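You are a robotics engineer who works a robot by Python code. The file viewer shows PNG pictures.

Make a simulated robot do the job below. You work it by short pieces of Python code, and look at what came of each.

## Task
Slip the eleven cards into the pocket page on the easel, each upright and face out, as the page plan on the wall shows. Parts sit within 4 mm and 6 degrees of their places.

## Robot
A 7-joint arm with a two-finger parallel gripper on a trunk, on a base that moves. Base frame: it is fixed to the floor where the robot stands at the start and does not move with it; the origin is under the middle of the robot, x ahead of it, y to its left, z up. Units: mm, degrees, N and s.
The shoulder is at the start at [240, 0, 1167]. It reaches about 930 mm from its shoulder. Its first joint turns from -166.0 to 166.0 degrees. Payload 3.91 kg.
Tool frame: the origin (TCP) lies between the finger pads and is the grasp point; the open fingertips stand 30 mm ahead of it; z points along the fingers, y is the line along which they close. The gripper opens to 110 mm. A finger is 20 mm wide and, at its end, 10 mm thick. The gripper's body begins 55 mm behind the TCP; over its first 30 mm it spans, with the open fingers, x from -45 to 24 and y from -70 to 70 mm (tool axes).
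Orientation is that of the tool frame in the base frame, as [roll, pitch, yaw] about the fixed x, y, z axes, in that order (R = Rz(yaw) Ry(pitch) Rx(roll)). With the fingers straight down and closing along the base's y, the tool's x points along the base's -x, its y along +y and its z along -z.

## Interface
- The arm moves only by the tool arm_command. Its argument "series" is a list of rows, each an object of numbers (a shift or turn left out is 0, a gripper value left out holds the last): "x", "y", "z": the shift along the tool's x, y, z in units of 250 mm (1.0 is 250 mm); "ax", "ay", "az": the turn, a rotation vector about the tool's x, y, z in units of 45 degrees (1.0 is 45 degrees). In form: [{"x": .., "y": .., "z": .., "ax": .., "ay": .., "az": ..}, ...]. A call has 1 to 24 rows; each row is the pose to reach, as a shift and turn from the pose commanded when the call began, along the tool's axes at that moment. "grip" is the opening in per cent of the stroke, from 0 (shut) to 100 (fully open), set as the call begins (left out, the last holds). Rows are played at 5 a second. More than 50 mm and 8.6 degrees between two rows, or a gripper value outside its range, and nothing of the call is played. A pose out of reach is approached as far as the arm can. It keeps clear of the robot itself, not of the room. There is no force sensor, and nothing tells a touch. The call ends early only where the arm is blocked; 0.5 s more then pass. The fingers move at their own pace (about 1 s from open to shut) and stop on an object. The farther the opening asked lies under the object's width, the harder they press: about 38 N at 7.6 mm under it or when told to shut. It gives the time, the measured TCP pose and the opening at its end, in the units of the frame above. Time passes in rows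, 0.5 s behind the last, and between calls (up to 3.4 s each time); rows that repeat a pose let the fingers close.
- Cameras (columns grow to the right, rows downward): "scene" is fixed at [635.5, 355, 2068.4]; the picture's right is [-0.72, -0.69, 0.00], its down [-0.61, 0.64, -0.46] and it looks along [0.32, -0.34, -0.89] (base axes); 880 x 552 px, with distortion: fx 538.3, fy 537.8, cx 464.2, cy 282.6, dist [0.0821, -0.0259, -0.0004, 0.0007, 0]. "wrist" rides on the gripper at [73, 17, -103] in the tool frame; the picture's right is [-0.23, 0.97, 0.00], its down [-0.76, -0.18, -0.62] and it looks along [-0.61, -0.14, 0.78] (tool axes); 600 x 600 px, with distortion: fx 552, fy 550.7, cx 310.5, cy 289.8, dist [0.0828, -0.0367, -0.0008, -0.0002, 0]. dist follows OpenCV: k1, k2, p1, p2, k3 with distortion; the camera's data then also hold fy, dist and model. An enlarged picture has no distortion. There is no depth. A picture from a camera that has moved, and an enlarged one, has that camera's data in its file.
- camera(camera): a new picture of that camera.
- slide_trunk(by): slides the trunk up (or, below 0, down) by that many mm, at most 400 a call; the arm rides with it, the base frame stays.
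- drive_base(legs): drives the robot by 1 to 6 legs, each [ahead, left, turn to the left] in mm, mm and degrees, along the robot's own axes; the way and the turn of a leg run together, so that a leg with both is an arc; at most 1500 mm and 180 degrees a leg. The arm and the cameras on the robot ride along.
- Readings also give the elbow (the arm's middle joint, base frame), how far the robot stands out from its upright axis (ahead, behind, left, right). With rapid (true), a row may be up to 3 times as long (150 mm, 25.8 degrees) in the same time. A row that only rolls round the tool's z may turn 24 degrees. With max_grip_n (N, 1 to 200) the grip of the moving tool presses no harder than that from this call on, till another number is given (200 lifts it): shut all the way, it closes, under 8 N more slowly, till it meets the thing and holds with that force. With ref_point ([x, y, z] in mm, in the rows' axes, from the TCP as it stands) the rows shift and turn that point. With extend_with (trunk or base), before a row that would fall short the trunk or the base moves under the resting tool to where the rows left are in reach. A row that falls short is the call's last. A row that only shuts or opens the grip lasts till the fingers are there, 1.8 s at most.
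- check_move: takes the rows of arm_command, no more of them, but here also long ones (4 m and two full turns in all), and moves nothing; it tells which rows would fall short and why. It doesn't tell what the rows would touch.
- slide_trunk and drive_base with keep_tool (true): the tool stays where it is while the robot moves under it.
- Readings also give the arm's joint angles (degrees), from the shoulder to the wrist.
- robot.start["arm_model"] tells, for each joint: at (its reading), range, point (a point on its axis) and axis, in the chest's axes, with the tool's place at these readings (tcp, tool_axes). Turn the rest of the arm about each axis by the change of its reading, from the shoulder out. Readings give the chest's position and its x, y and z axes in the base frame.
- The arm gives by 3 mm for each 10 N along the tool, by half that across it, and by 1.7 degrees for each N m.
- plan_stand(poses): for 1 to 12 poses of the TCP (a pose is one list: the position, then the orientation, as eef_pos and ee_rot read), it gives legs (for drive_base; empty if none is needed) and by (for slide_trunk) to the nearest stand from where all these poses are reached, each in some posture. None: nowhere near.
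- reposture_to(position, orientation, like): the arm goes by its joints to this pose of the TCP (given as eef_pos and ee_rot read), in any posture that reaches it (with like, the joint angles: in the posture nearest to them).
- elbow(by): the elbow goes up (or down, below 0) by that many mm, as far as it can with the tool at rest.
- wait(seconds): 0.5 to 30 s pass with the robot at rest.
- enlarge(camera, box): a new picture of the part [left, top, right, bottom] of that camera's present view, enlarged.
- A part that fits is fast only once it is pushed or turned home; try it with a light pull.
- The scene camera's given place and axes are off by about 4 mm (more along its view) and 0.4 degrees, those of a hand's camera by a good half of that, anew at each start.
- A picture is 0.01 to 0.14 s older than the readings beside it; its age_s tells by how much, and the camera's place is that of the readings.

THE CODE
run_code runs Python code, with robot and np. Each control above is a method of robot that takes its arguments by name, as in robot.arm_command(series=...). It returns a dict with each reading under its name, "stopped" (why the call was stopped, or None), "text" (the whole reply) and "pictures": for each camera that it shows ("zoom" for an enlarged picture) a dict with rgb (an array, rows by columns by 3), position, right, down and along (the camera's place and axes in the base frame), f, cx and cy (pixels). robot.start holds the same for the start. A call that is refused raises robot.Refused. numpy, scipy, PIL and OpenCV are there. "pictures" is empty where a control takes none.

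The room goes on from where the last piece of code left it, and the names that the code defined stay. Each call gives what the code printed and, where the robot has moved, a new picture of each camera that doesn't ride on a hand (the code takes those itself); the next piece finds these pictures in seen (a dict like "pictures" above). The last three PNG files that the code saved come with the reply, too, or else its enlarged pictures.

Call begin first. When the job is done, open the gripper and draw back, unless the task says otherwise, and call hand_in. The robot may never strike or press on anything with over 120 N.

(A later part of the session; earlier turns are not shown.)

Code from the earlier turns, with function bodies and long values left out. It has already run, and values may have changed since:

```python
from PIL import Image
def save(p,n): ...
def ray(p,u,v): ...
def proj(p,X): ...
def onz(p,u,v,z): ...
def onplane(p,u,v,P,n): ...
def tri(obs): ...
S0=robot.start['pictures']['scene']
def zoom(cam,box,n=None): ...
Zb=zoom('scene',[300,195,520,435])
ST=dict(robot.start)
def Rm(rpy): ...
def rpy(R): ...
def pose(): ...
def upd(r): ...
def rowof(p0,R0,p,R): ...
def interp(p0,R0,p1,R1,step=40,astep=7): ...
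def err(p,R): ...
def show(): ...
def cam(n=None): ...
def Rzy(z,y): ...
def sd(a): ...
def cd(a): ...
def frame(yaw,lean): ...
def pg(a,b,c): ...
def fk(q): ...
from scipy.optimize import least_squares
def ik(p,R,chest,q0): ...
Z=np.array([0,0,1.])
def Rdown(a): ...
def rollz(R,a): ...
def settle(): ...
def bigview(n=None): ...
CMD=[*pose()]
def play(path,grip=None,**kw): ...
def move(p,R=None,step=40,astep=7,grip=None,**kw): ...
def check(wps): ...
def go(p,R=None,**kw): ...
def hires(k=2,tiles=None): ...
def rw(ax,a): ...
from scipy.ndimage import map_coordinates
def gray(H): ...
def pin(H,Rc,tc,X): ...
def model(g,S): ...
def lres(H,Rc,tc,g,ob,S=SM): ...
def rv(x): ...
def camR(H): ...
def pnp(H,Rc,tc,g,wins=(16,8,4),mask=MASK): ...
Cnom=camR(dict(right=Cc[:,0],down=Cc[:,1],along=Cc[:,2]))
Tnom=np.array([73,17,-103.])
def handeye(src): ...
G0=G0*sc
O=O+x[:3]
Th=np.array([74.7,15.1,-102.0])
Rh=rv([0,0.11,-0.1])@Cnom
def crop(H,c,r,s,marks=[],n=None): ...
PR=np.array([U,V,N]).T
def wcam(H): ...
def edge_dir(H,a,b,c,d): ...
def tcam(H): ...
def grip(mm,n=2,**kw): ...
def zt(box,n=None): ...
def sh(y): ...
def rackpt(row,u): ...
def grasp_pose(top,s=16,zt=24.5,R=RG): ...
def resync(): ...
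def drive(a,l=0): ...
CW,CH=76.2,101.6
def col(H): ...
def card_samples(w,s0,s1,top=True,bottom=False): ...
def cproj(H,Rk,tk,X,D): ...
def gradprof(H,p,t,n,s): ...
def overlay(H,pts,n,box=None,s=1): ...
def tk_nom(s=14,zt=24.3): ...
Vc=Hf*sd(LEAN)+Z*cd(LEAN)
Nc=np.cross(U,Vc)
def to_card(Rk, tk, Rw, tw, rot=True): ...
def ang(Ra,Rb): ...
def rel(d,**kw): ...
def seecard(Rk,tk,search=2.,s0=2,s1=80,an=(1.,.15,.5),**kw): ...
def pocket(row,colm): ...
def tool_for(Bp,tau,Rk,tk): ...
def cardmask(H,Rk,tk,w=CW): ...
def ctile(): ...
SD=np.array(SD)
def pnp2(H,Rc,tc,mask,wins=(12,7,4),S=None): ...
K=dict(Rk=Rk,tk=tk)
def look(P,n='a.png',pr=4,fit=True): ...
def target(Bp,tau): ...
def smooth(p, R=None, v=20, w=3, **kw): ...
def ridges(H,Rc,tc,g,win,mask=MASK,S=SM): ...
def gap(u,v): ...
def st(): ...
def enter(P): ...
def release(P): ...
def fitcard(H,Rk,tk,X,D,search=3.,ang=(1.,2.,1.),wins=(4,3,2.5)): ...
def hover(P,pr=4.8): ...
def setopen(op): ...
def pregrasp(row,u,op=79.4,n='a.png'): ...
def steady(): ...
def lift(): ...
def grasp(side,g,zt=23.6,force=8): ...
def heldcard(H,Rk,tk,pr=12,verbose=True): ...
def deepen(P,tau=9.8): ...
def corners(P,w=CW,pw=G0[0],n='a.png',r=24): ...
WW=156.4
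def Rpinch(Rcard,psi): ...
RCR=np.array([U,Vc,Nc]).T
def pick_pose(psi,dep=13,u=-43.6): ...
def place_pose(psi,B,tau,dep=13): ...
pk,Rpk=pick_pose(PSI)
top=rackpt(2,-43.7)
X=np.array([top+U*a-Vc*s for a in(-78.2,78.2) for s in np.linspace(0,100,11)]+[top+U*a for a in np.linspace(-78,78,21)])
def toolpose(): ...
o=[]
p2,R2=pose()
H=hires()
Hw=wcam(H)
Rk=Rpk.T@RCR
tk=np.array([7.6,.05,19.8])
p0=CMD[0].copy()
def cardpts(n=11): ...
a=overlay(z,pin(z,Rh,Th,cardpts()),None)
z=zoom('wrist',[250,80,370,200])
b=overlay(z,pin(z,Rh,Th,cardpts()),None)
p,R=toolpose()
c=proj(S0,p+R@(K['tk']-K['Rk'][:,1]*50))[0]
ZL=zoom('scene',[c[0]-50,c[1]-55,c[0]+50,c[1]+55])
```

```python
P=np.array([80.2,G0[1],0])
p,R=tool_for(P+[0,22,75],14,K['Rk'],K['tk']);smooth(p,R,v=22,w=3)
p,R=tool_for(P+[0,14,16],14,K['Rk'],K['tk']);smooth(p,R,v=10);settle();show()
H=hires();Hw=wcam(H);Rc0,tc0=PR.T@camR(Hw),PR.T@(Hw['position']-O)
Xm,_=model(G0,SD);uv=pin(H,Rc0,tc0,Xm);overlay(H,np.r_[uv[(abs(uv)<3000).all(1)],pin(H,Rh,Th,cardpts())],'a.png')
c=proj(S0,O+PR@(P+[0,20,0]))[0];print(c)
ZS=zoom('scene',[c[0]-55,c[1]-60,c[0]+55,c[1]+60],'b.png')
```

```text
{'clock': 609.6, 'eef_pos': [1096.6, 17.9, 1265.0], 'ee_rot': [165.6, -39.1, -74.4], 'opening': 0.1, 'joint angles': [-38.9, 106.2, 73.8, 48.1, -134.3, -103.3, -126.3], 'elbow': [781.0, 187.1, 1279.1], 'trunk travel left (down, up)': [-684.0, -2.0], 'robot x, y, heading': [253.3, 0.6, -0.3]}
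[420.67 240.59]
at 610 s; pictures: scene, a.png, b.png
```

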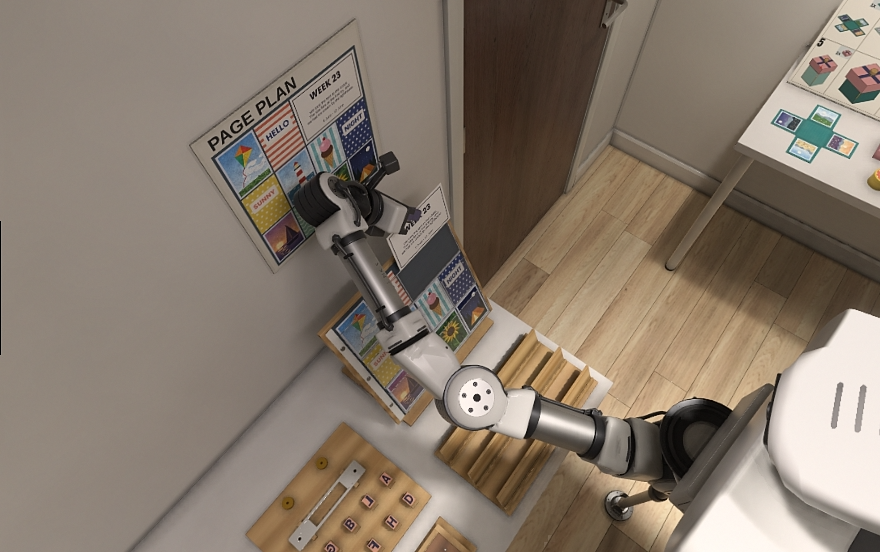

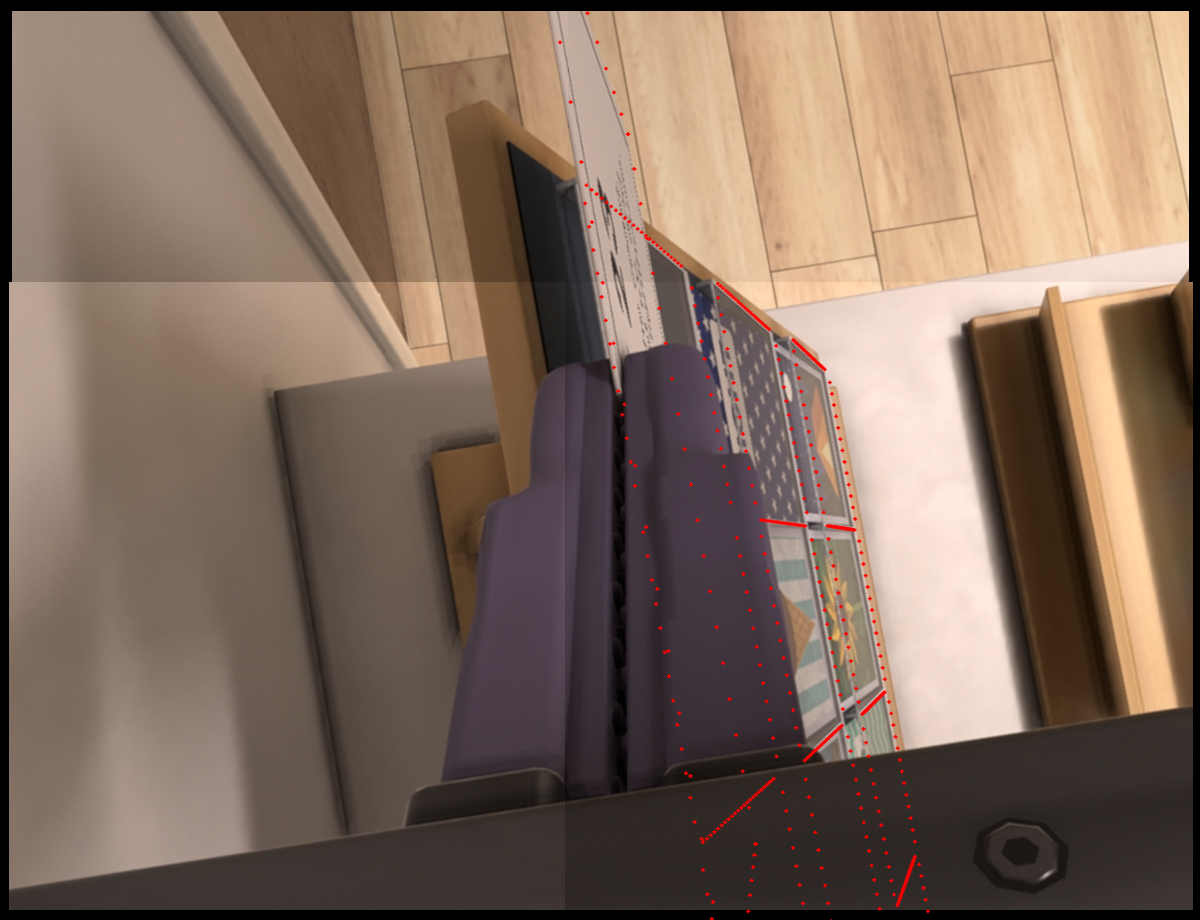

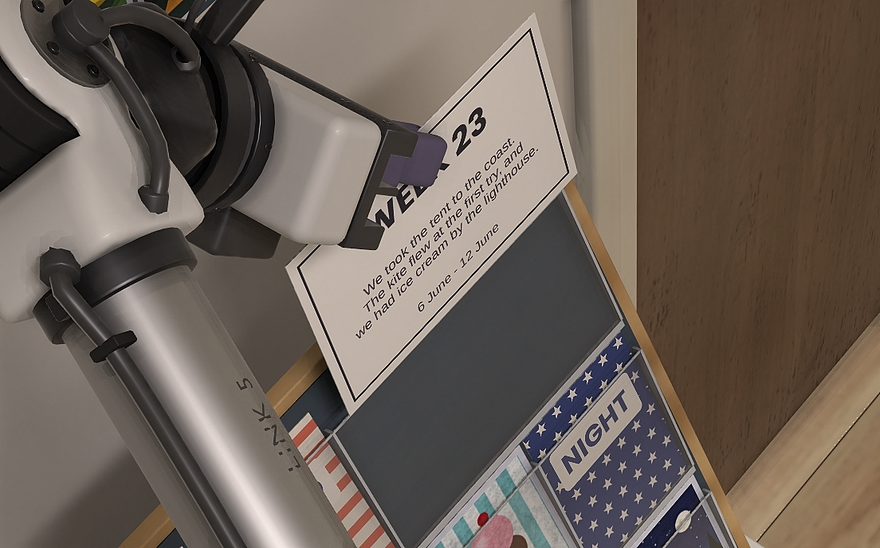

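```python
Zq=dict(Zb);Zq['k']=2;ONE=np.ones((920,1200),np.uint8);ONE[540:]=0;ONE[:,872:]=0
Rs,ts=PR.T@camR(Zq),PR.T@(np.array(Zq['position'])-O);Rs0,ts0=Rs.copy(),ts.copy()
SS=SD[SD[:,0]<2]
for win in(9,6,4,3):
    ob=ridges(Zq,Rs,ts,G0,win,ONE,SS)
    s=least_squares(lambda x:np.r_[lres(Zq,rv(x[3:])@Rs,ts+x[:3],G0,ob,SS),(ts+x[:3]-ts0)*.1],np.zeros(6),loss='cauchy',f_scale=max(.4,win/5));Rs,ts=rv(s.x[3:])@Rs,ts+s.x[:3]
print(len(ob),np.median(abs(s.fun)),ts-ts0,ang(Rs0,Rs))
def edgesW():
    X=[];D=[]
    for a in np.linspace(-WW/2+3,WW/2-3,40):X.append([a,-CH,0]);D.append([1,0,0])
    for a in np.linspace(25,WW/2-3,14):X.append([a,0,-.35]);D.append([1,0,0])
    for sg in(-1,1):
        for s in np.linspace(3,CH-3,24):X.append([sg*WW/2,-s,0]);D.append([0,1,0])
    return np.array(X,float),np.array(D,float)
def lproj(Z_,Rc,tc,Xw,Dw):
    p=pin(Z_,Rc,tc,Xw);q=pin(Z_,Rc,tc,Xw+Dw);t=q-p;t/=np.linalg.norm(t,axis=1)[:,None];return p,t,np.c_[-t[:,1],t[:,0]]
def scenefit(Z_,Rw,tw,wins=(5,3,2.5),sig=(3,3,.02,.1,.1,1),ins=0):
    # card pose (page frame) refined in its own plane from the scene picture
    X,D=edgesW()
    if ins:k=X[:,1]>-CH+ins;X,D=X[k],D[k]
    R0,t0=Rw.copy(),tw.copy();sig=np.array(sig)
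    for w in wins:
        p,t,n=lproj(Z_,Rs,ts,X@Rw.T+tw,D@Rw.T);s=np.arange(-w,w+.01,.25);g=gradprof(Z_,p,t,n,s);i=g.argmax(1)
        ok=(i>0)&(i<len(s)-1)&(g.max(1)>.012);ob=p+n*s[i][:,None]
        def f(x):
            R=Rw@rv(x[3:]);p,t,n=lproj(Z_,Rs,ts,X[ok]@R.T+tw+x[:3],D[ok]@R.T)
            e=((ob[ok]-p)*n).sum(1);return np.r_[np.sign(e)*np.sqrt(np.log1p((e/.7)**2))*.7,np.r_[R0.T@(tw+x[:3]-t0),ang(R0,R)]/sig]
        r=least_squares(f,np.zeros(6));Rw,tw=Rw@rv(r.x[3:]),tw+r.x[:3]
    res=r.fun[:ok.sum()];Z_['pts']=pin(Z_,Rs,ts,X@Rw.T+tw)
    print(' scene fit',int((abs(res)<.7).sum()),'of',len(X),'shift',R0.T@(tw-t0),ang(R0,Rw));return Rw,tw
def feet(Rw,tw):return [tw+Rw@[sg*WW/2,-CH,0]-P for sg in(-1,0,1)]
Rt=Rc0@Rh.T;tt=tc0-Rt@Th;Rw,tw=Rt@K['Rk'],Rt@K['tk']+tt;print(feet(Rw,tw))
ZS=dict(ZS);Rw2,tw2=scenefit(ZS,Rw,tw,wins=(7,4,2.5));print(feet(Rw2,tw2))
div=np.array([P+[sg*80.2+da,b,c] for sg in(-1,1) for da in(0,) for b,c in((.55,0),(.55,-5.3),(-20,-.8),(-40,-1.5),(-80,-3))])
overlay(ZS,np.r_[ZS['pts'],pin(ZS,Rs,ts,div)],'b.png',(270,0,660,548),2)
cp=np.array([[WW/2,-s,0] for s in np.linspace(50,CH,8)]+[[a,-CH,0] for a in np.linspace(40,WW/2,12)]+[[a,0,c] for a in np.linspace(10,50,12) for c in(0,-.7)])
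dv=np.array([P+[80.2+da,b,c] for da in(-.75,.75) for b,c in((.55,0),(.55,-5.3))]+[P+[a,.55,0] for a in(50,60,70)])
ZW=zoom('wrist',[255,30,355,130]);overlay(ZW,np.r_[pin(ZW,Rc0,tc0,cp@Rw2.T+tw2),pin(ZW,Rc0,tc0,dv)],'a.png',None,1.6);
```

```text
492 0.02994434037328706 [-0.28 -0.69  7.63] [ 0.14 -0.01 -0.32]
[array([-77.24,  16.59,  19.01]), array([ 0.96, 16.79, 19.05]), array([79.16, 16.99, 19.09])]
 scene fit 102 of 102 shift [-0.31 -1.03  0.  ] [-0.13 -0.16  0.15]
[array([-77.27,  15.38,  18.73]), array([ 0.93, 15.73, 19.02]), array([79.12, 16.09, 19.32])]
at 610 s; pictures: b.png, a.png
```

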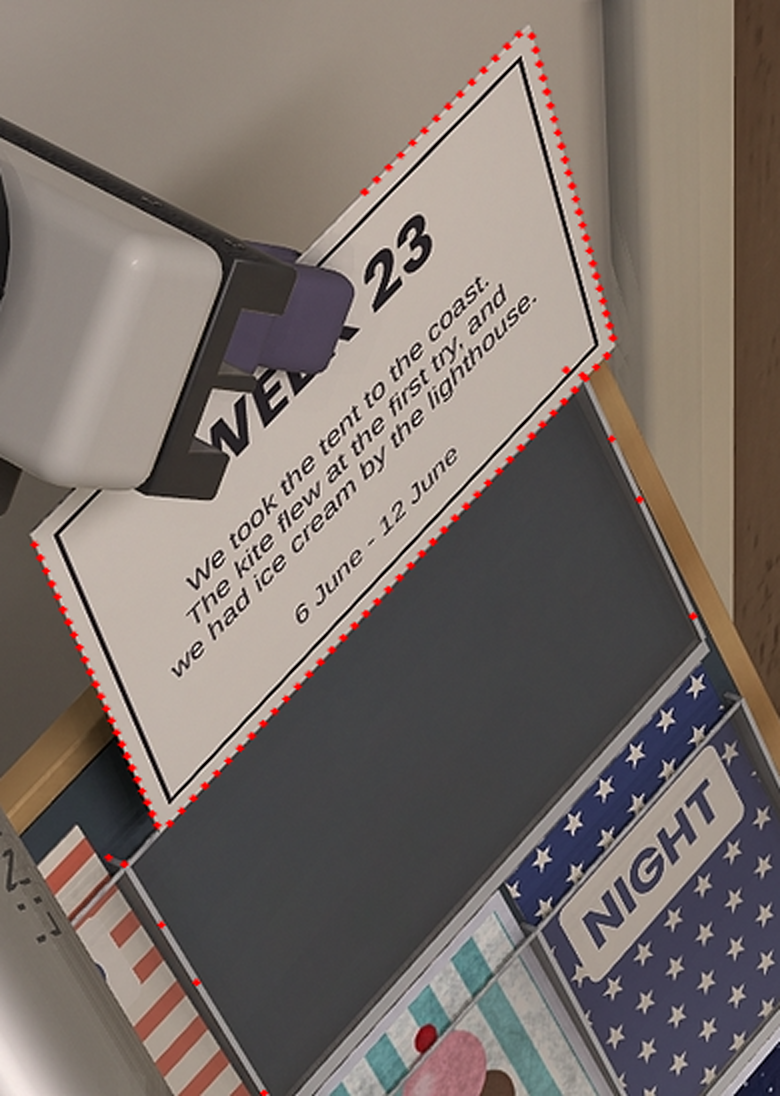

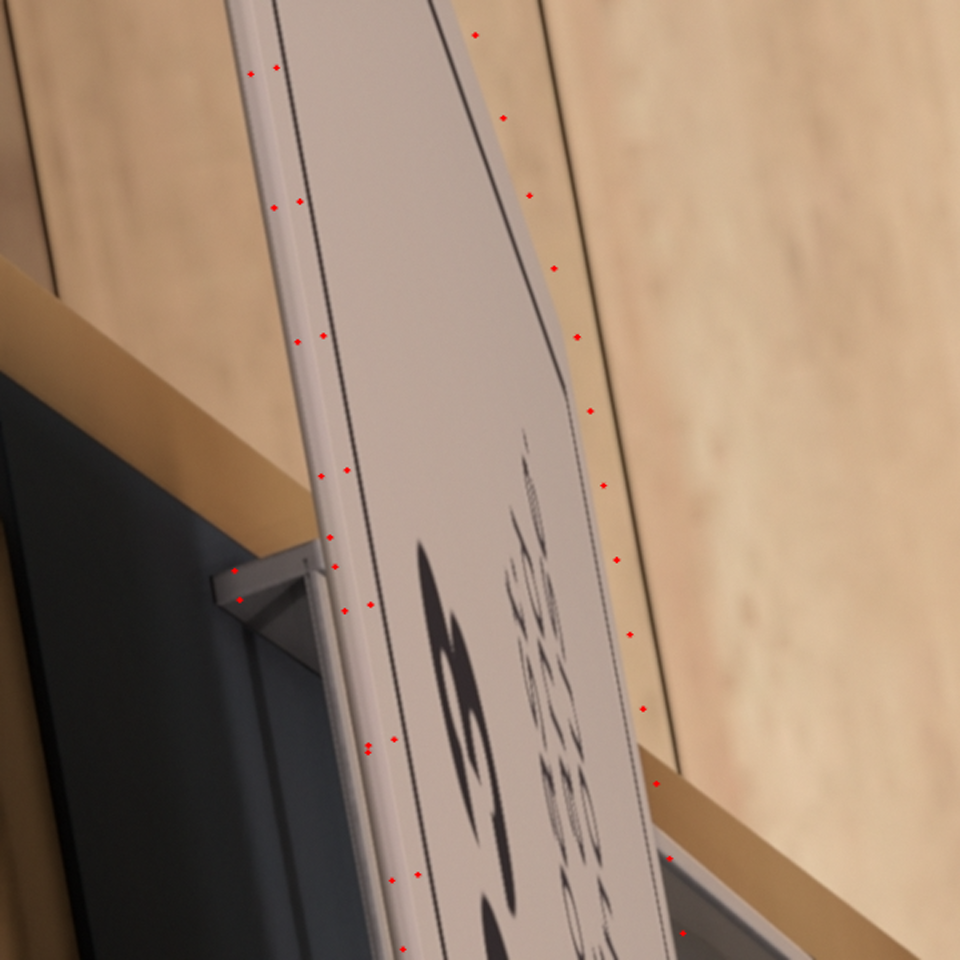

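```python
K['Rk'],K['tk']=Rt.T@Rw2,Rt.T@(tw2-tt)
def lookW(ins=0,pics=True):
    Hw=wcam(cam());Rc0,tc0=PR.T@camR(Hw),PR.T@(Hw['position']-O);Rt=Rc0@Rh.T;tt=tc0-Rt@Th
    Rw,tw=Rt@K['Rk'],Rt@K['tk']+tt
    Z_=dict(zoom('scene',[372,178,472,283]));Rw2,tw2=scenefit(Z_,Rw,tw,wins=(6,4,2.5),sig=(1.2,1.2,.25,.1,.1,.2),ins=ins)
    Rt=Rw2@K['Rk'].T;tt=tw2-Rt@K['tk'];K.update(Rt=Rt,tt=tt,cmd=(CMD[0].copy(),CMD[1].copy()))
    F=feet(Rw2,tw2);K['B']=F[1];print(' foot',F,ang(np.eye(3),Rw2))
    if not pics:return
    ims=[]
    for sg in(-1,1):
        dv=np.array([P+[sg*80.2+da,b,c] for da in(-.75,.75) for b,c in((.55,0),(.55,-5.3),(-10,-.4))]+[F[1+sg]+P])
        c=pin(Z_,Rs,ts,dv[:1])[0];ims.append(crop(Z_,c,30,10,pin(Z_,Rs,ts,dv)))
    Image.fromarray(np.hstack(ims)).save('b.png')
    cp=np.array([[WW/2,-s,0] for s in np.linspace(70,CH,4)]+[[a,-CH,0] for a in np.linspace(60,WW/2,4)])
    dv=np.array([P+[80.2+da,b,c] for da in(-.75,.75) for b,c in((.55,0),(.55,-5.3))]+[P+[a,.55,0] for a in(60,70)])
    Rc=Rt@Rh;tc=tt+Rt@Th
    ZW=zoom('wrist',[260,25,360,125]);overlay(ZW,np.r_[pin(ZW,Rc,tc,cp@Rw2.T+tw2),pin(ZW,Rc,tc,dv)],'a.png',None,1.6)
lookW(pics=False)
smooth(*target(P+[0,9,3],13.5),v=4,w=1.5);settle();lookW(pics=False)
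smooth(*target(P+[0,4.5,-2.2],13.5),v=3,w=1.5);settle();lookW();show()
```

```text
scene fit 102 of 102 shift [-0.11  0.24  0.14] [-0.06 -0.06 -0.03]
 foot [array([-77.43,  15.61,  18.95]), array([ 0.77, 15.91, 19.32]), array([78.97, 16.21, 19.68])] [13.83 -0.24  0.25]
 scene fit 102 of 102 shift [-1.23  2.36 -0.05] [ 0.02 -0.08 -0.04]
 foot [array([-77.73,   8.68,   2.23]), array([0.47, 8.62, 2.38]), array([78.67,  8.56,  2.52])] [13.58 -0.11 -0.03]
 scene fit 66 of 102 shift [1.05 2.89 0.06] [ 0.02 -0.23 -0.02]
 foot [array([-78.1 ,   8.28,  -3.82]), array([ 0.1 ,  8.29, -3.99]), array([78.3 ,  8.3 , -4.16])] [13.54  0.12 -0.01]
{'clock': 613.8, 'eef_pos': [1112.8, 19.2, 1247.3], 'ee_rot': [165.3, -38.8, -73.7], 'opening': 0.1, 'joint angles': [-36.4, 105.0, 74.8, 43.8, -132.2, -103.8, -124.0], 'elbow': [789.8, 176.3, 1269.2], 'trunk travel left (down, up)': [-684.0, -2.0], 'robot x, y, heading': [253.3, 0.6, -0.3]}
at 614 s; pictures: scene, b.png, a.png
```

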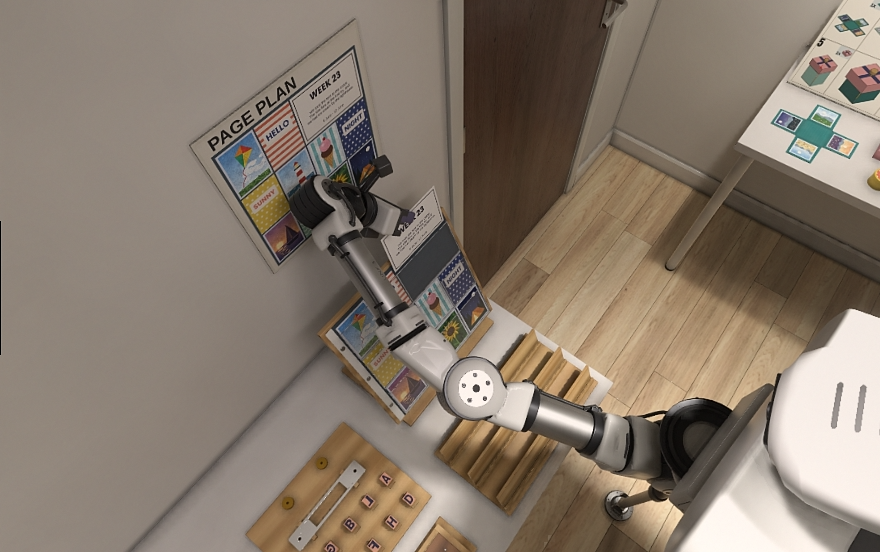

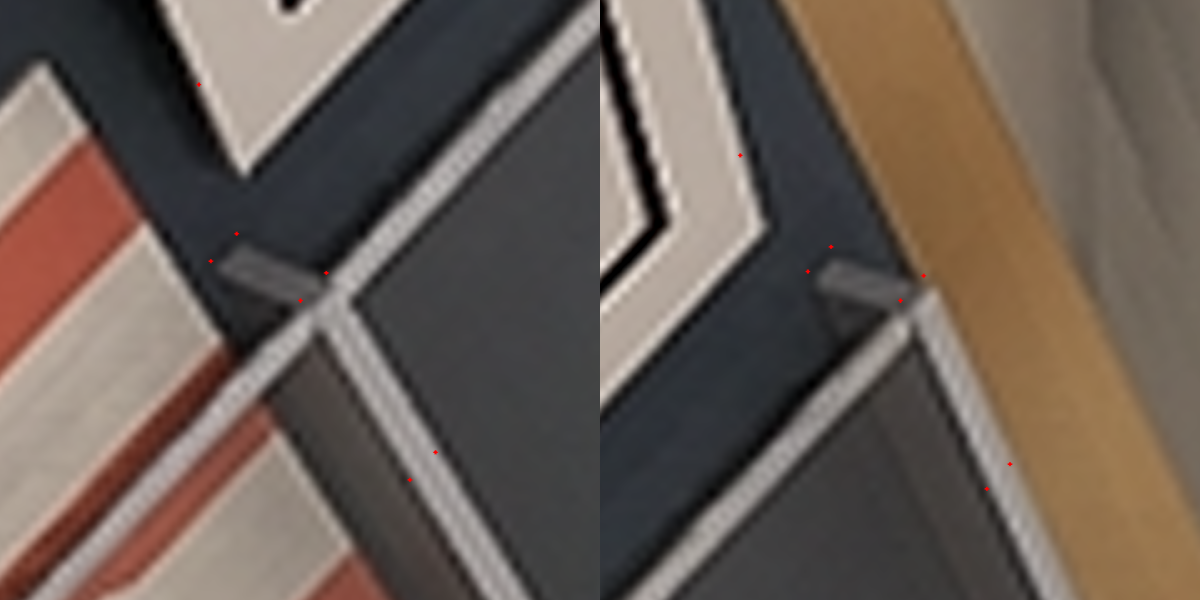

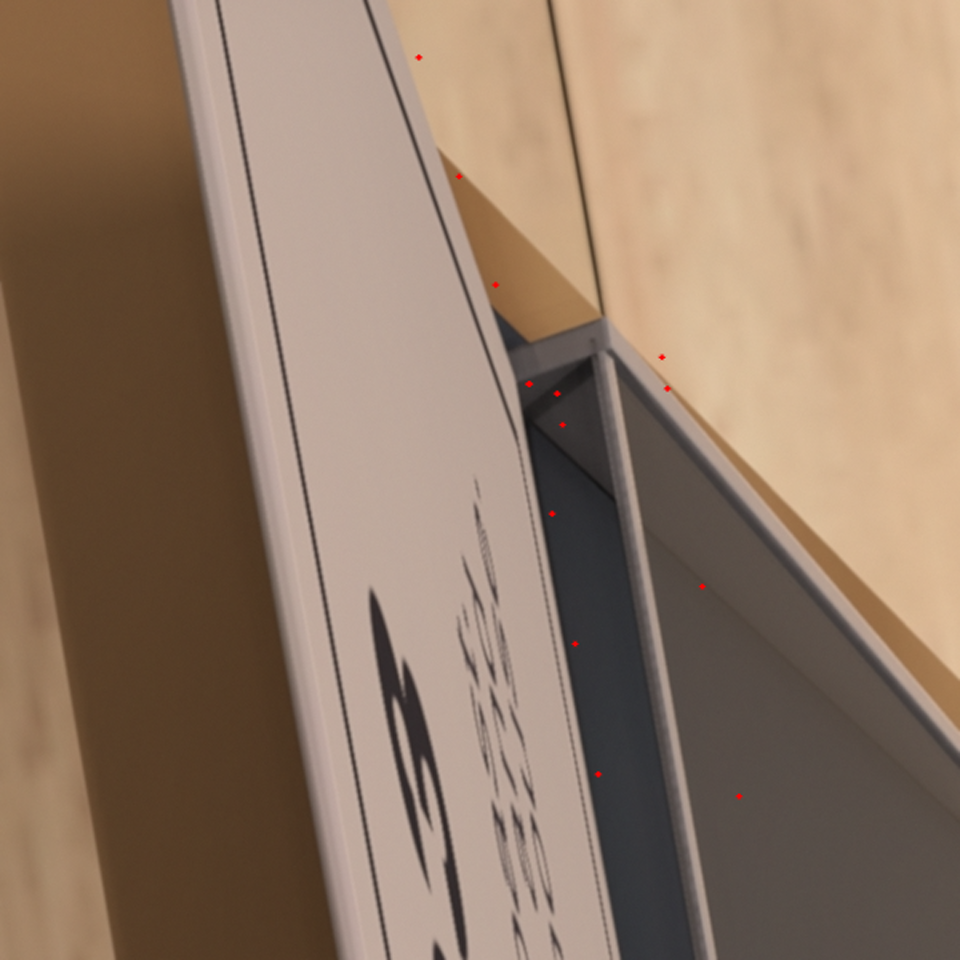

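```python
Z_=dict(zoom('scene',[372,178,472,283]))
Rs=Rs@rv([np.degrees(1.0/Z_['f']),-np.degrees(.8/Z_['f']),0])
pcs=dict(Z_,position=ts,right=Rs[:,0],down=Rs[:,1],along=Rs[:,2])
for sg,(x,y) in((-1,(245,177)),(1,(167,230))):
    c=pin(Z_,Rs,ts,np.array([P+[sg*80.2-.75,.55,0]]))[0]-[.8,1.0];uv=c-30+np.array([x,y])/10
    print(sg,[onz(pcs,*uv,cc)-P for cc in(-2.6,-3.6,-4.4)])
def lookW(ins=0,pics=True,B=None,wins=(3,2.5,2)):
    Hw=wcam(cam());Rc0,tc0=PR.T@camR(Hw),PR.T@(Hw['position']-O);Rt=Rc0@Rh.T;tt=tc0-Rt@Th
    Rw,tw=Rt@K['Rk'],Rt@K['tk']+tt;print(' by arm',feet(Rw,tw)[1])
    if B is not None: tw=tw+B-feet(Rw,tw)[1]
    Z_=dict(zoom('scene',[372,178,472,283]))
    # coarse search with the outer edge's polarity: card brighter than what lies outside it
    X,D=edgesW();k=X[:,1]>-CH+ins if ins else np.ones(len(X),bool);X,D=X[k],D[k];out=np.where((D[:,0]==1)[:,None],np.c_[0*X[:,0],np.sign(X[:,1]+50),0*X[:,0]],np.c_[np.sign(X[:,0]),0*X[:,:2]])
    G=gray(Z_);best=(-1e9,)
    for du in np.arange(-2,2.01,.25):
        for dv in np.arange(-2.5,2.51,.25):
            t=tw+Rw@[du,dv,0];f=lambda e:map_coordinates(G,pin(Z_,Rs,ts,(X+out*e)@Rw.T+t).T[::-1],order=1)
            v=np.minimum(f(-.9)-np.maximum(f(.9),f(2.6)),30).sum()
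            if v>best[0]:best=(v,t)
    Rw2,tw2=scenefit(Z_,Rw,best[1],wins=wins,sig=(1.2,1.2,.1,.1,.1,.2),ins=ins)
    Rt=Rw2@K['Rk'].T;tt=tw2-Rt@K['tk'];K.update(Rt=Rt,tt=tt,cmd=(CMD[0].copy(),CMD[1].copy()))
    F=feet(Rw2,tw2);K['B']=F[1];print(' foot',F,ang(np.eye(3),Rw2))
    if not pics:return
    ims=[]
    for sg in(-1,1):
        dv=np.array([P+[sg*80.2+da,b,c] for da in(-.75,.75) for b,c in((.55,0),(.55,-5.3),(-10,-.4))]+[F[1+sg]+P])
        c=pin(Z_,Rs,ts,dv[:1])[0];ims.append(crop(Z_,c,30,10,pin(Z_,Rs,ts,dv)))
    Image.fromarray(np.hstack(ims)).save('b.png')
    cp=np.array([[WW/2,-s,0] for s in np.linspace(70,CH,4)]+[[a,-CH,0] for a in np.linspace(60,WW/2,4)])
    dv=np.array([P+[80.2+da,b,c] for da in(-.75,.75) for b,c in((.55,0),(.55,-5.3))]+[P+[a,.55,0] for a in(60,70)])
    Rc=Rt@Rh;tc=tt+Rt@Th
    ZW=zoom('wrist',[260,25,360,125]);overlay(ZW,np.r_[pin(ZW,Rc,tc,cp@Rw2.T+tw2),pin(ZW,Rc,tc,dv)],'a.png',None,1.6)
lookW(B=np.array([0,4,-3.6]))
```

```text
-1 [array([-79.1 ,   5.12,  -2.6 ]), array([-78.68,   4.26,  -3.6 ]), array([-78.34,   3.57,  -4.4 ])]
1 [array([76.78,  6.58, -2.6 ]), array([77.41,  5.71, -3.6 ]), array([77.91,  5.02, -4.4 ])]
 by arm [-0.91  5.48 -4.68]
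 scene fit 102 of 102 shift [ 0.22 -0.04  0.02] [ 0.01 -0.02  0.07]
 foot [array([-79.09,   5.22,  -2.85]), array([-0.89,  5.42, -3.25]), array([77.3 ,  5.62, -3.66])] [13.53  0.31  0.11]
at 614 s; pictures: b.png, a.png
```

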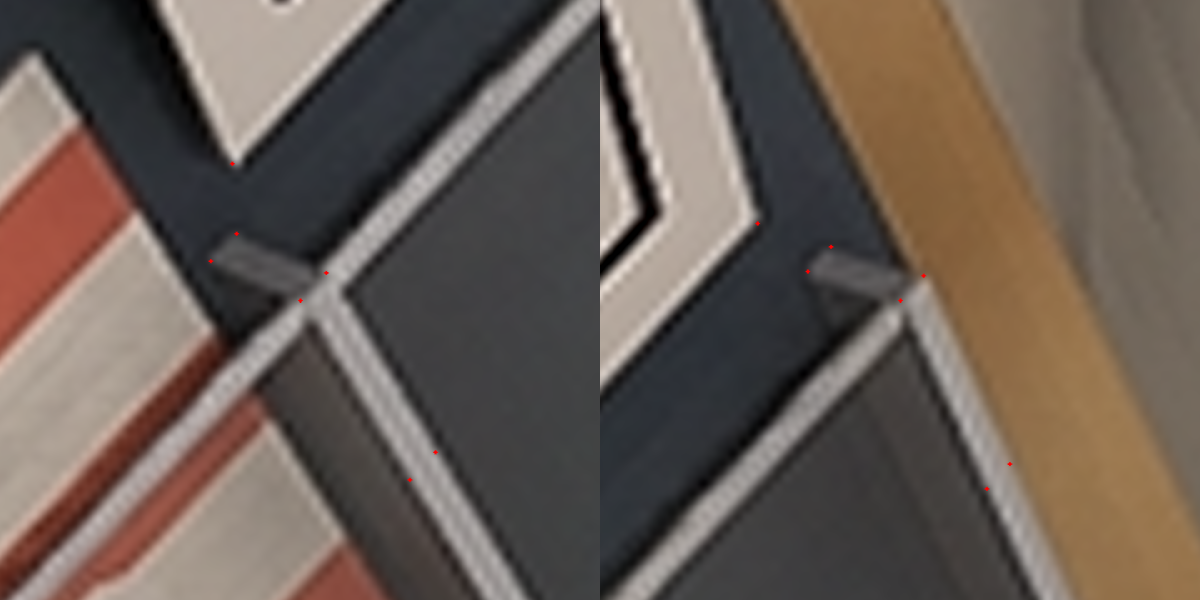

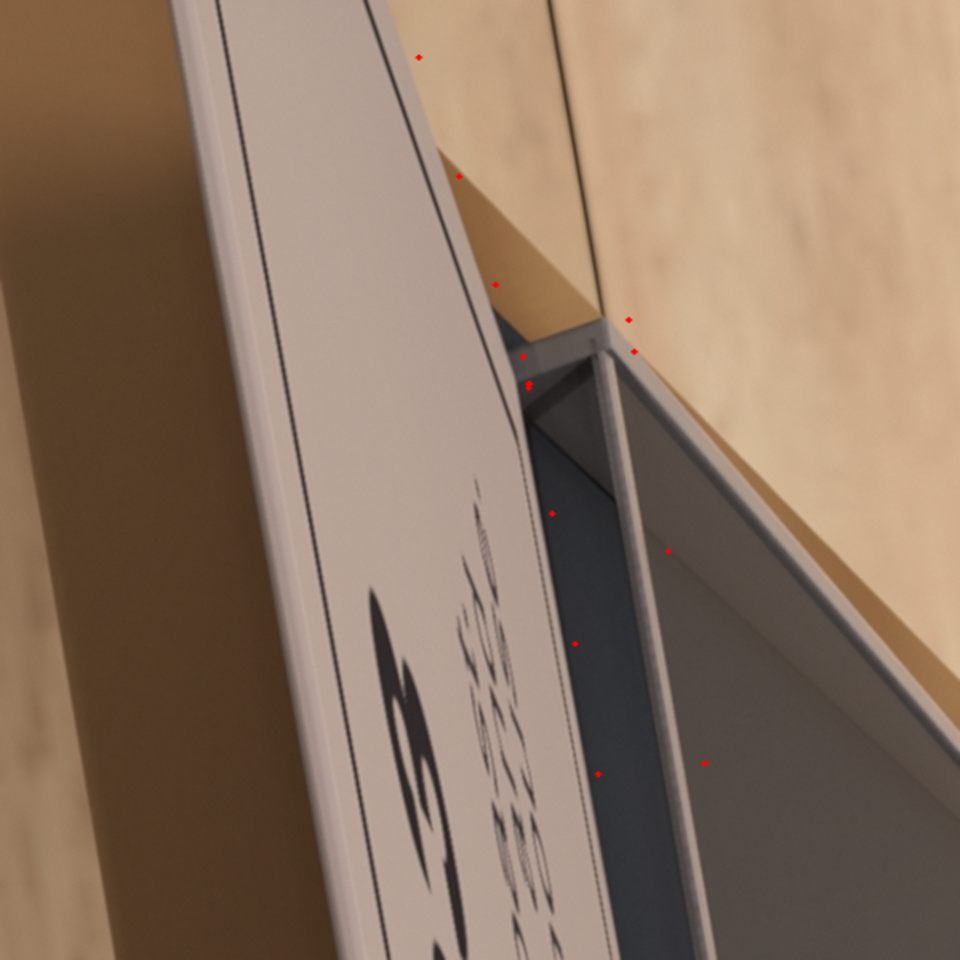

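```python
smooth(*target(P+[0.1,2.4,-3.3],13.5),v=2,w=1.2);settle();lookW(B=np.array([0,2.4,-3.3]))
```

```text
by arm [-1.69  1.15 -3.  ]
 scene fit 102 of 102 shift [ 0.29 -0.04  0.03] [-0.01 -0.06  0.1 ]
 foot [array([-77.99,   2.42,  -3.5 ]), array([ 0.21,  2.35, -3.27]), array([78.41,  2.28, -3.04])] [13.52 -0.17 -0.03]
at 615 s; pictures: scene, b.png, a.png
```

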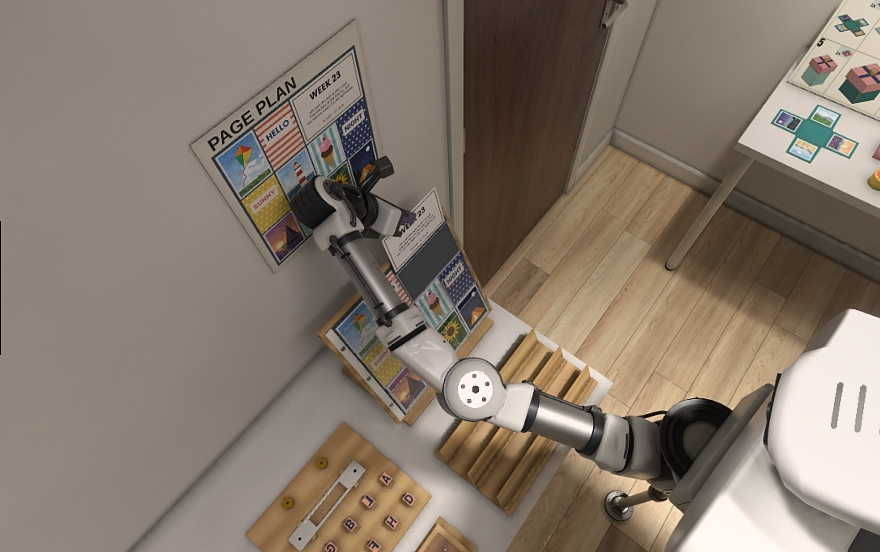

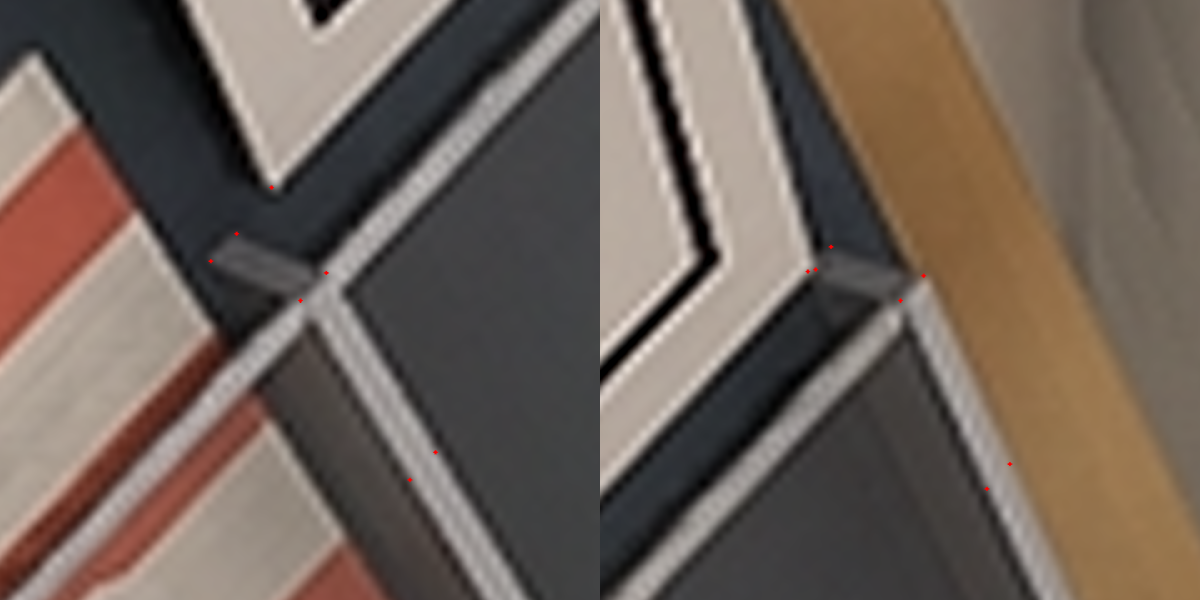

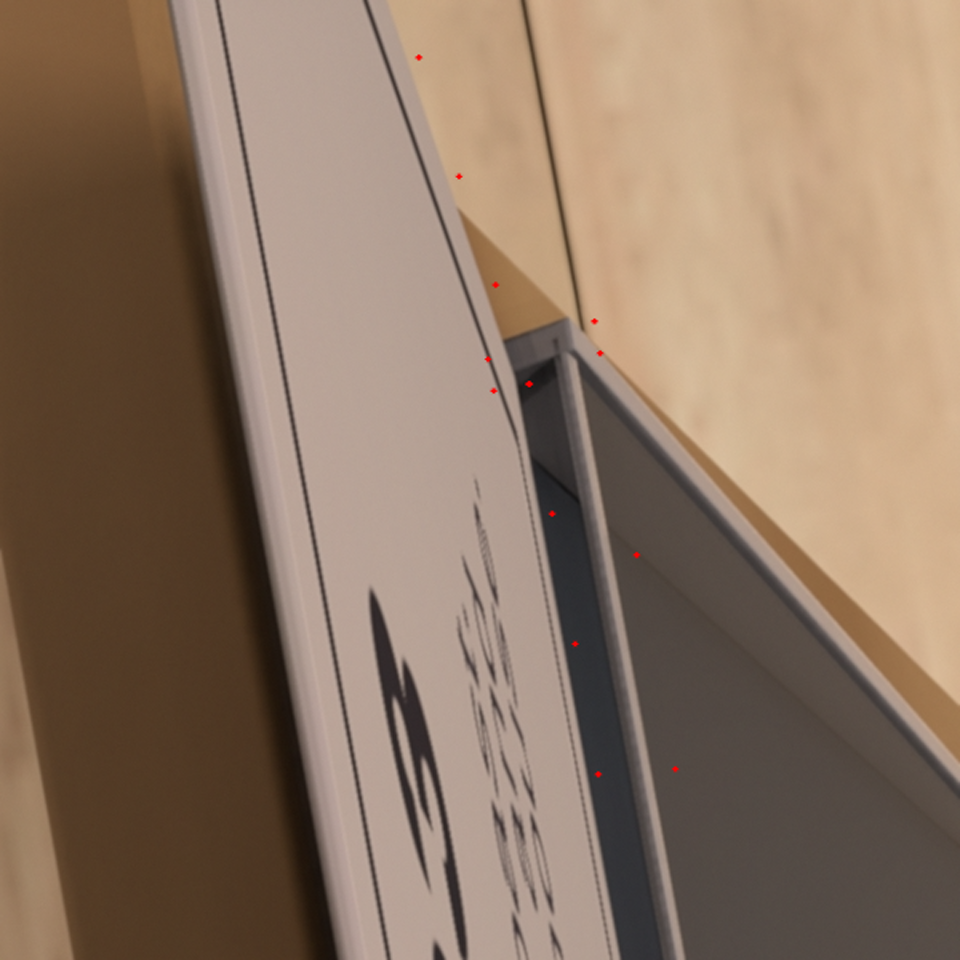

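```python
smooth(CMD[0]+PR@np.array([0,-5.5,-.9]),v=1.8);settle();lookW(ins=8,B=np.array([0,-3,-3.6]));print(ST['opening'],*err(*CMD))
```

```text
by arm [-0.07 -4.84 -3.68]
 scene fit 58 of 58 shift [0.32 0.23 0.01] [ 0.01 -0.09 -0.08]
 foot [array([-77.28,  -3.47,  -4.03]), array([ 0.92, -3.75, -3.77]), array([79.12, -4.03, -3.52])] [13.43 -0.21 -0.18]
0.1 [ 0.76  1.15 -2.92] [ 0.08 -0.04  0.08]
at 617 s; pictures: scene, b.png, a.png
```

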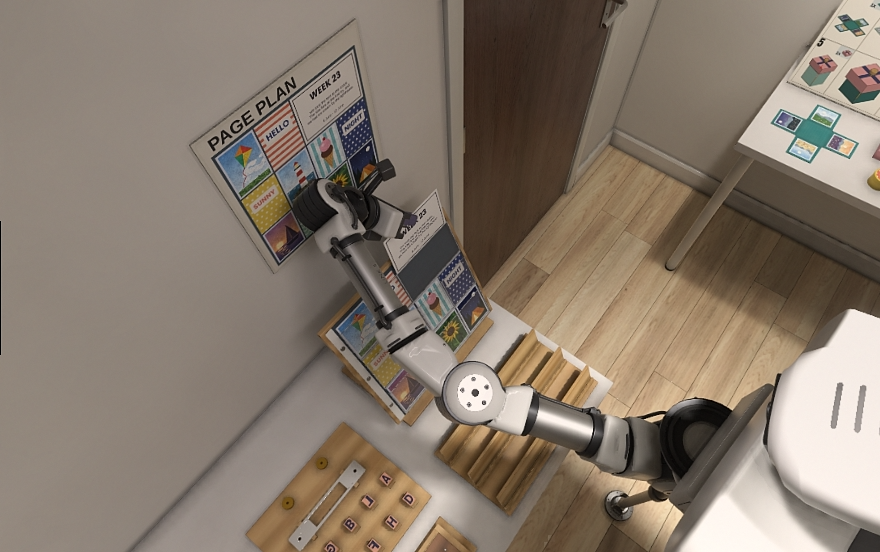

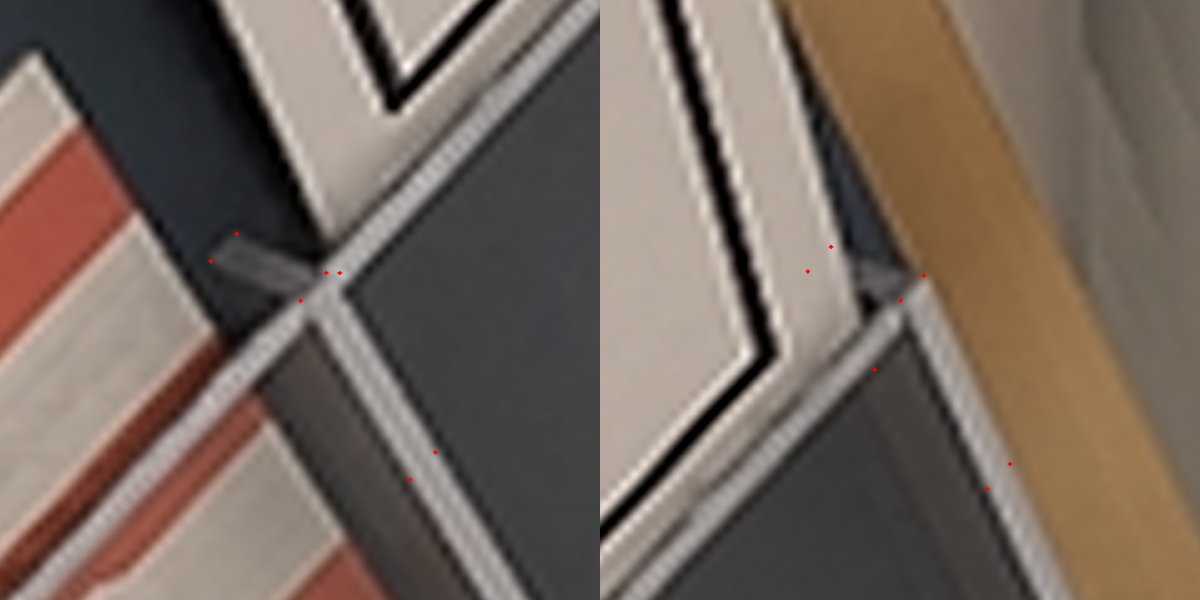

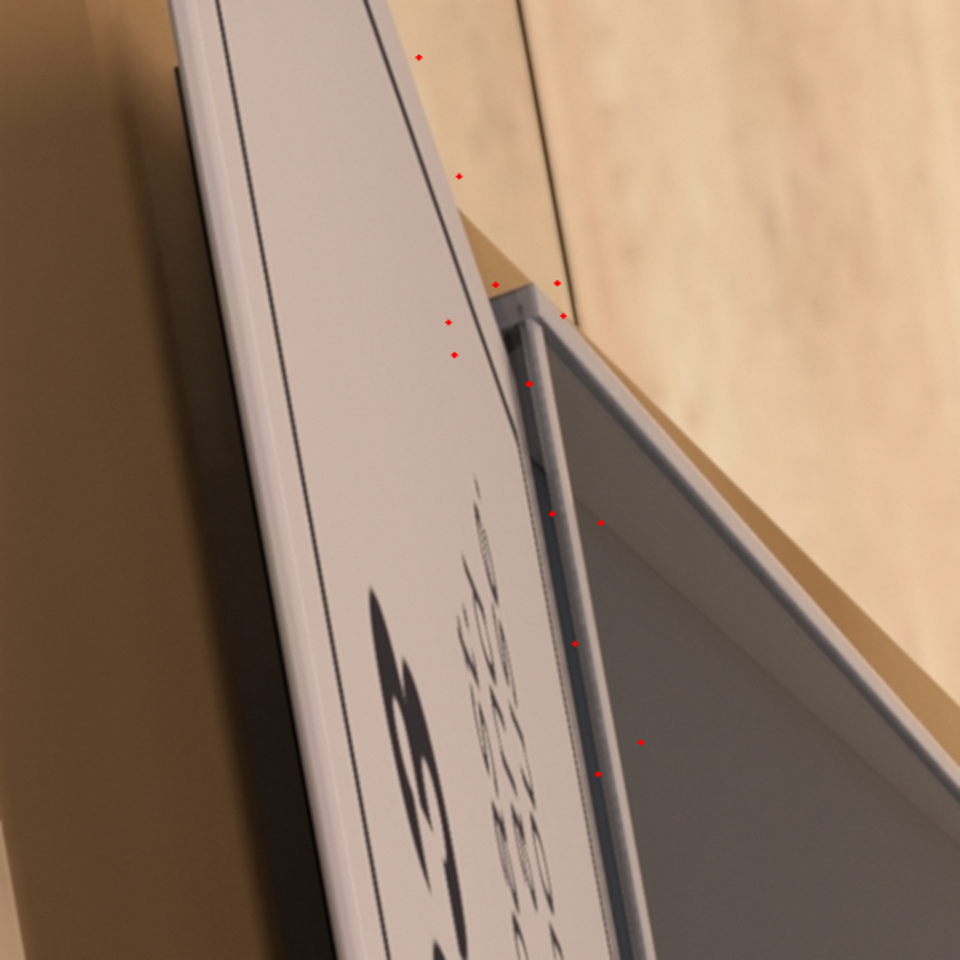

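```python
smooth(*target(P+[.2,-11,-4.1],11.7),v=2,w=.8);settle();lookW(ins=15,B=np.array([0,-11,-4.1]),pics=False);assert K['B'][1]<-8.5
smooth(*target(P+[K['B'][0]*.3,-20,-4.4],9.3),v=2,w=.8);settle();lookW(ins=24,B=np.array([0,-20,-4.4]));show()
zoom('scene',[290,150,480,300],'c.png');
```

```text
by arm [ -0.43 -11.61  -5.28]
 scene fit 56 of 56 shift [0.46 0.28 0.01] [ 0.01 -0.05 -0.09]
 foot [array([-78.91, -10.75,  -4.29]), array([ -0.71, -10.96,  -4.1 ]), array([ 77.49, -11.18,  -3.92])] [11.81 -0.15 -0.15]
 by arm [  0.41 -21.48  -6.45]
 scene fit 50 of 50 shift [0.54 0.4  0.  ] [-0.   -0.02  0.01]
 foot [array([-78.63, -19.68,  -3.95]), array([ -0.43, -19.61,  -4.32]), array([ 77.76, -19.54,  -4.69])] [9.38 0.27 0.03]
{'clock': 621.3, 'eef_pos': [1112.9, 20.1, 1220.4], 'ee_rot': [160.1, -37.9, -70.5], 'opening': 0.1, 'joint angles': [-35.8, 103.3, 77.3, 43.3, -134.0, -104.7, -124.8], 'elbow': [797.0, 173.4, 1260.1], 'trunk travel left (down, up)': [-684.0, -2.0], 'robot x, y, heading': [253.3, 0.6, -0.3]}
at 621 s; pictures: scene, b.png, a.png, c.png
```

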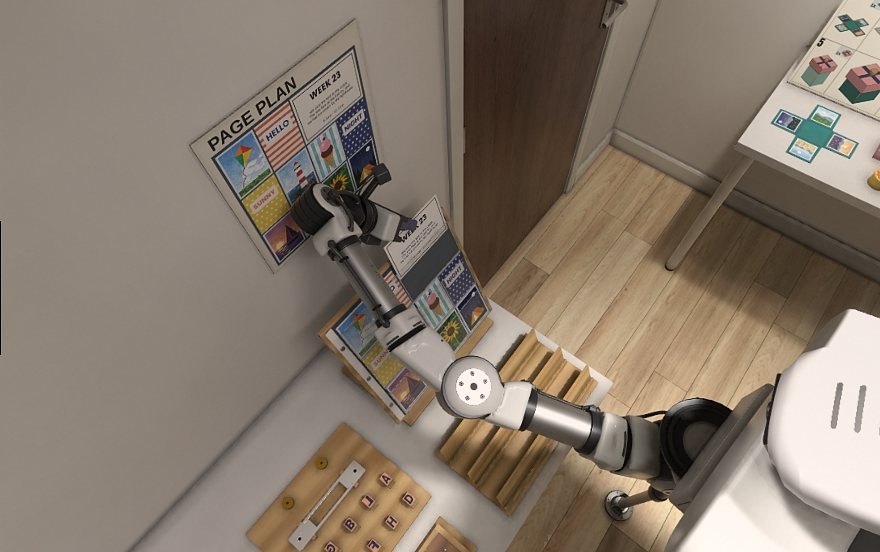

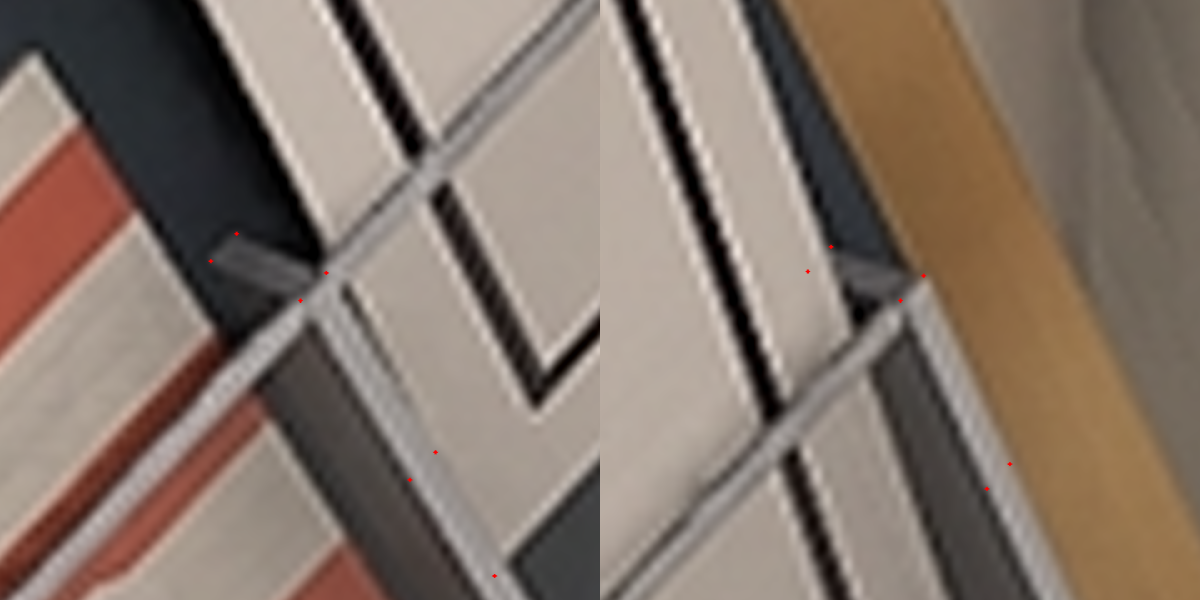

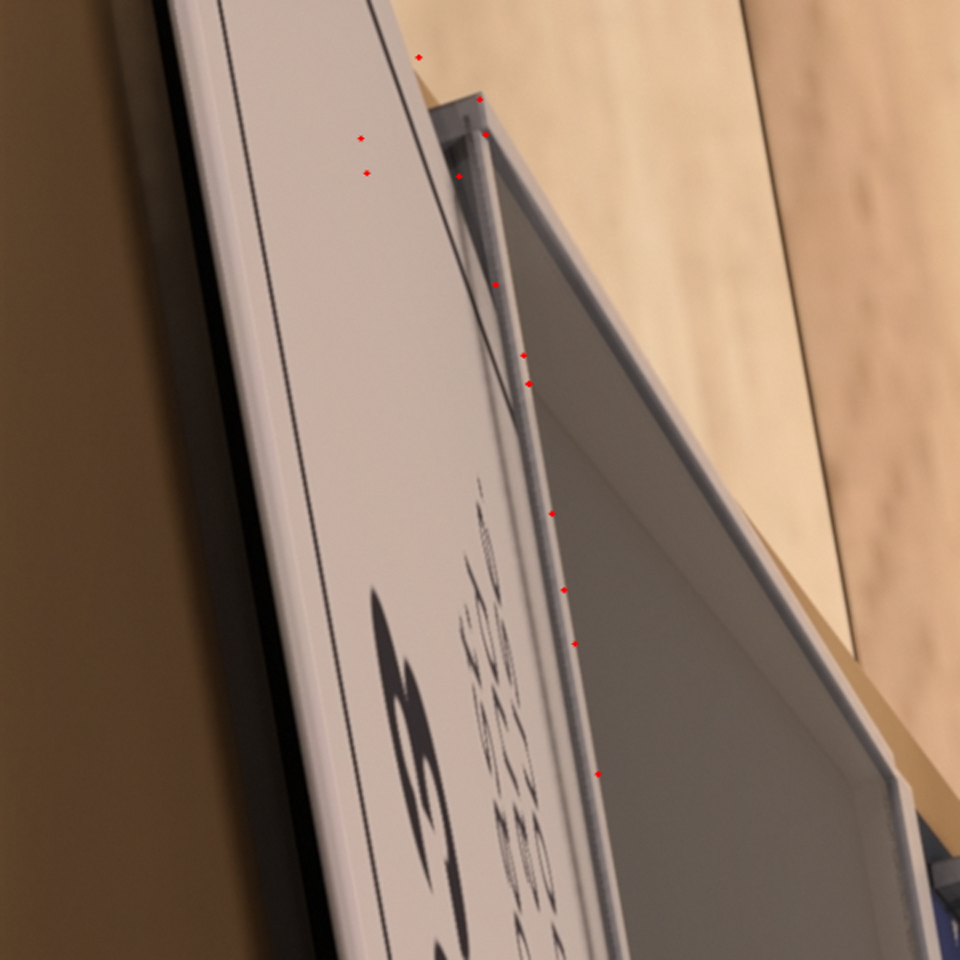

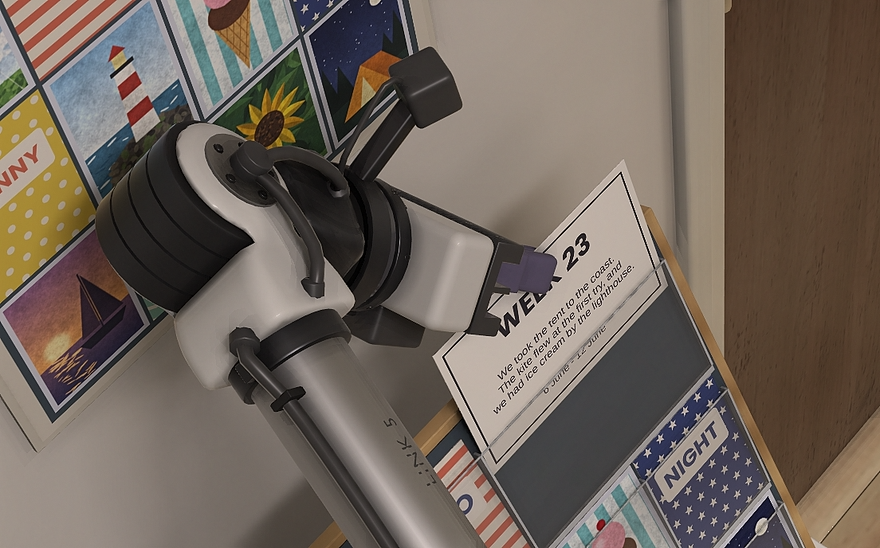

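```python
grip(40,7,max_grip_n=200);settle();settle();print(ST['opening'])
zoom('scene',[360,170,490,310],'a.png');cam('b.png');
```

```text
40.1
at 624 s; pictures: scene, a.png, b.png
```

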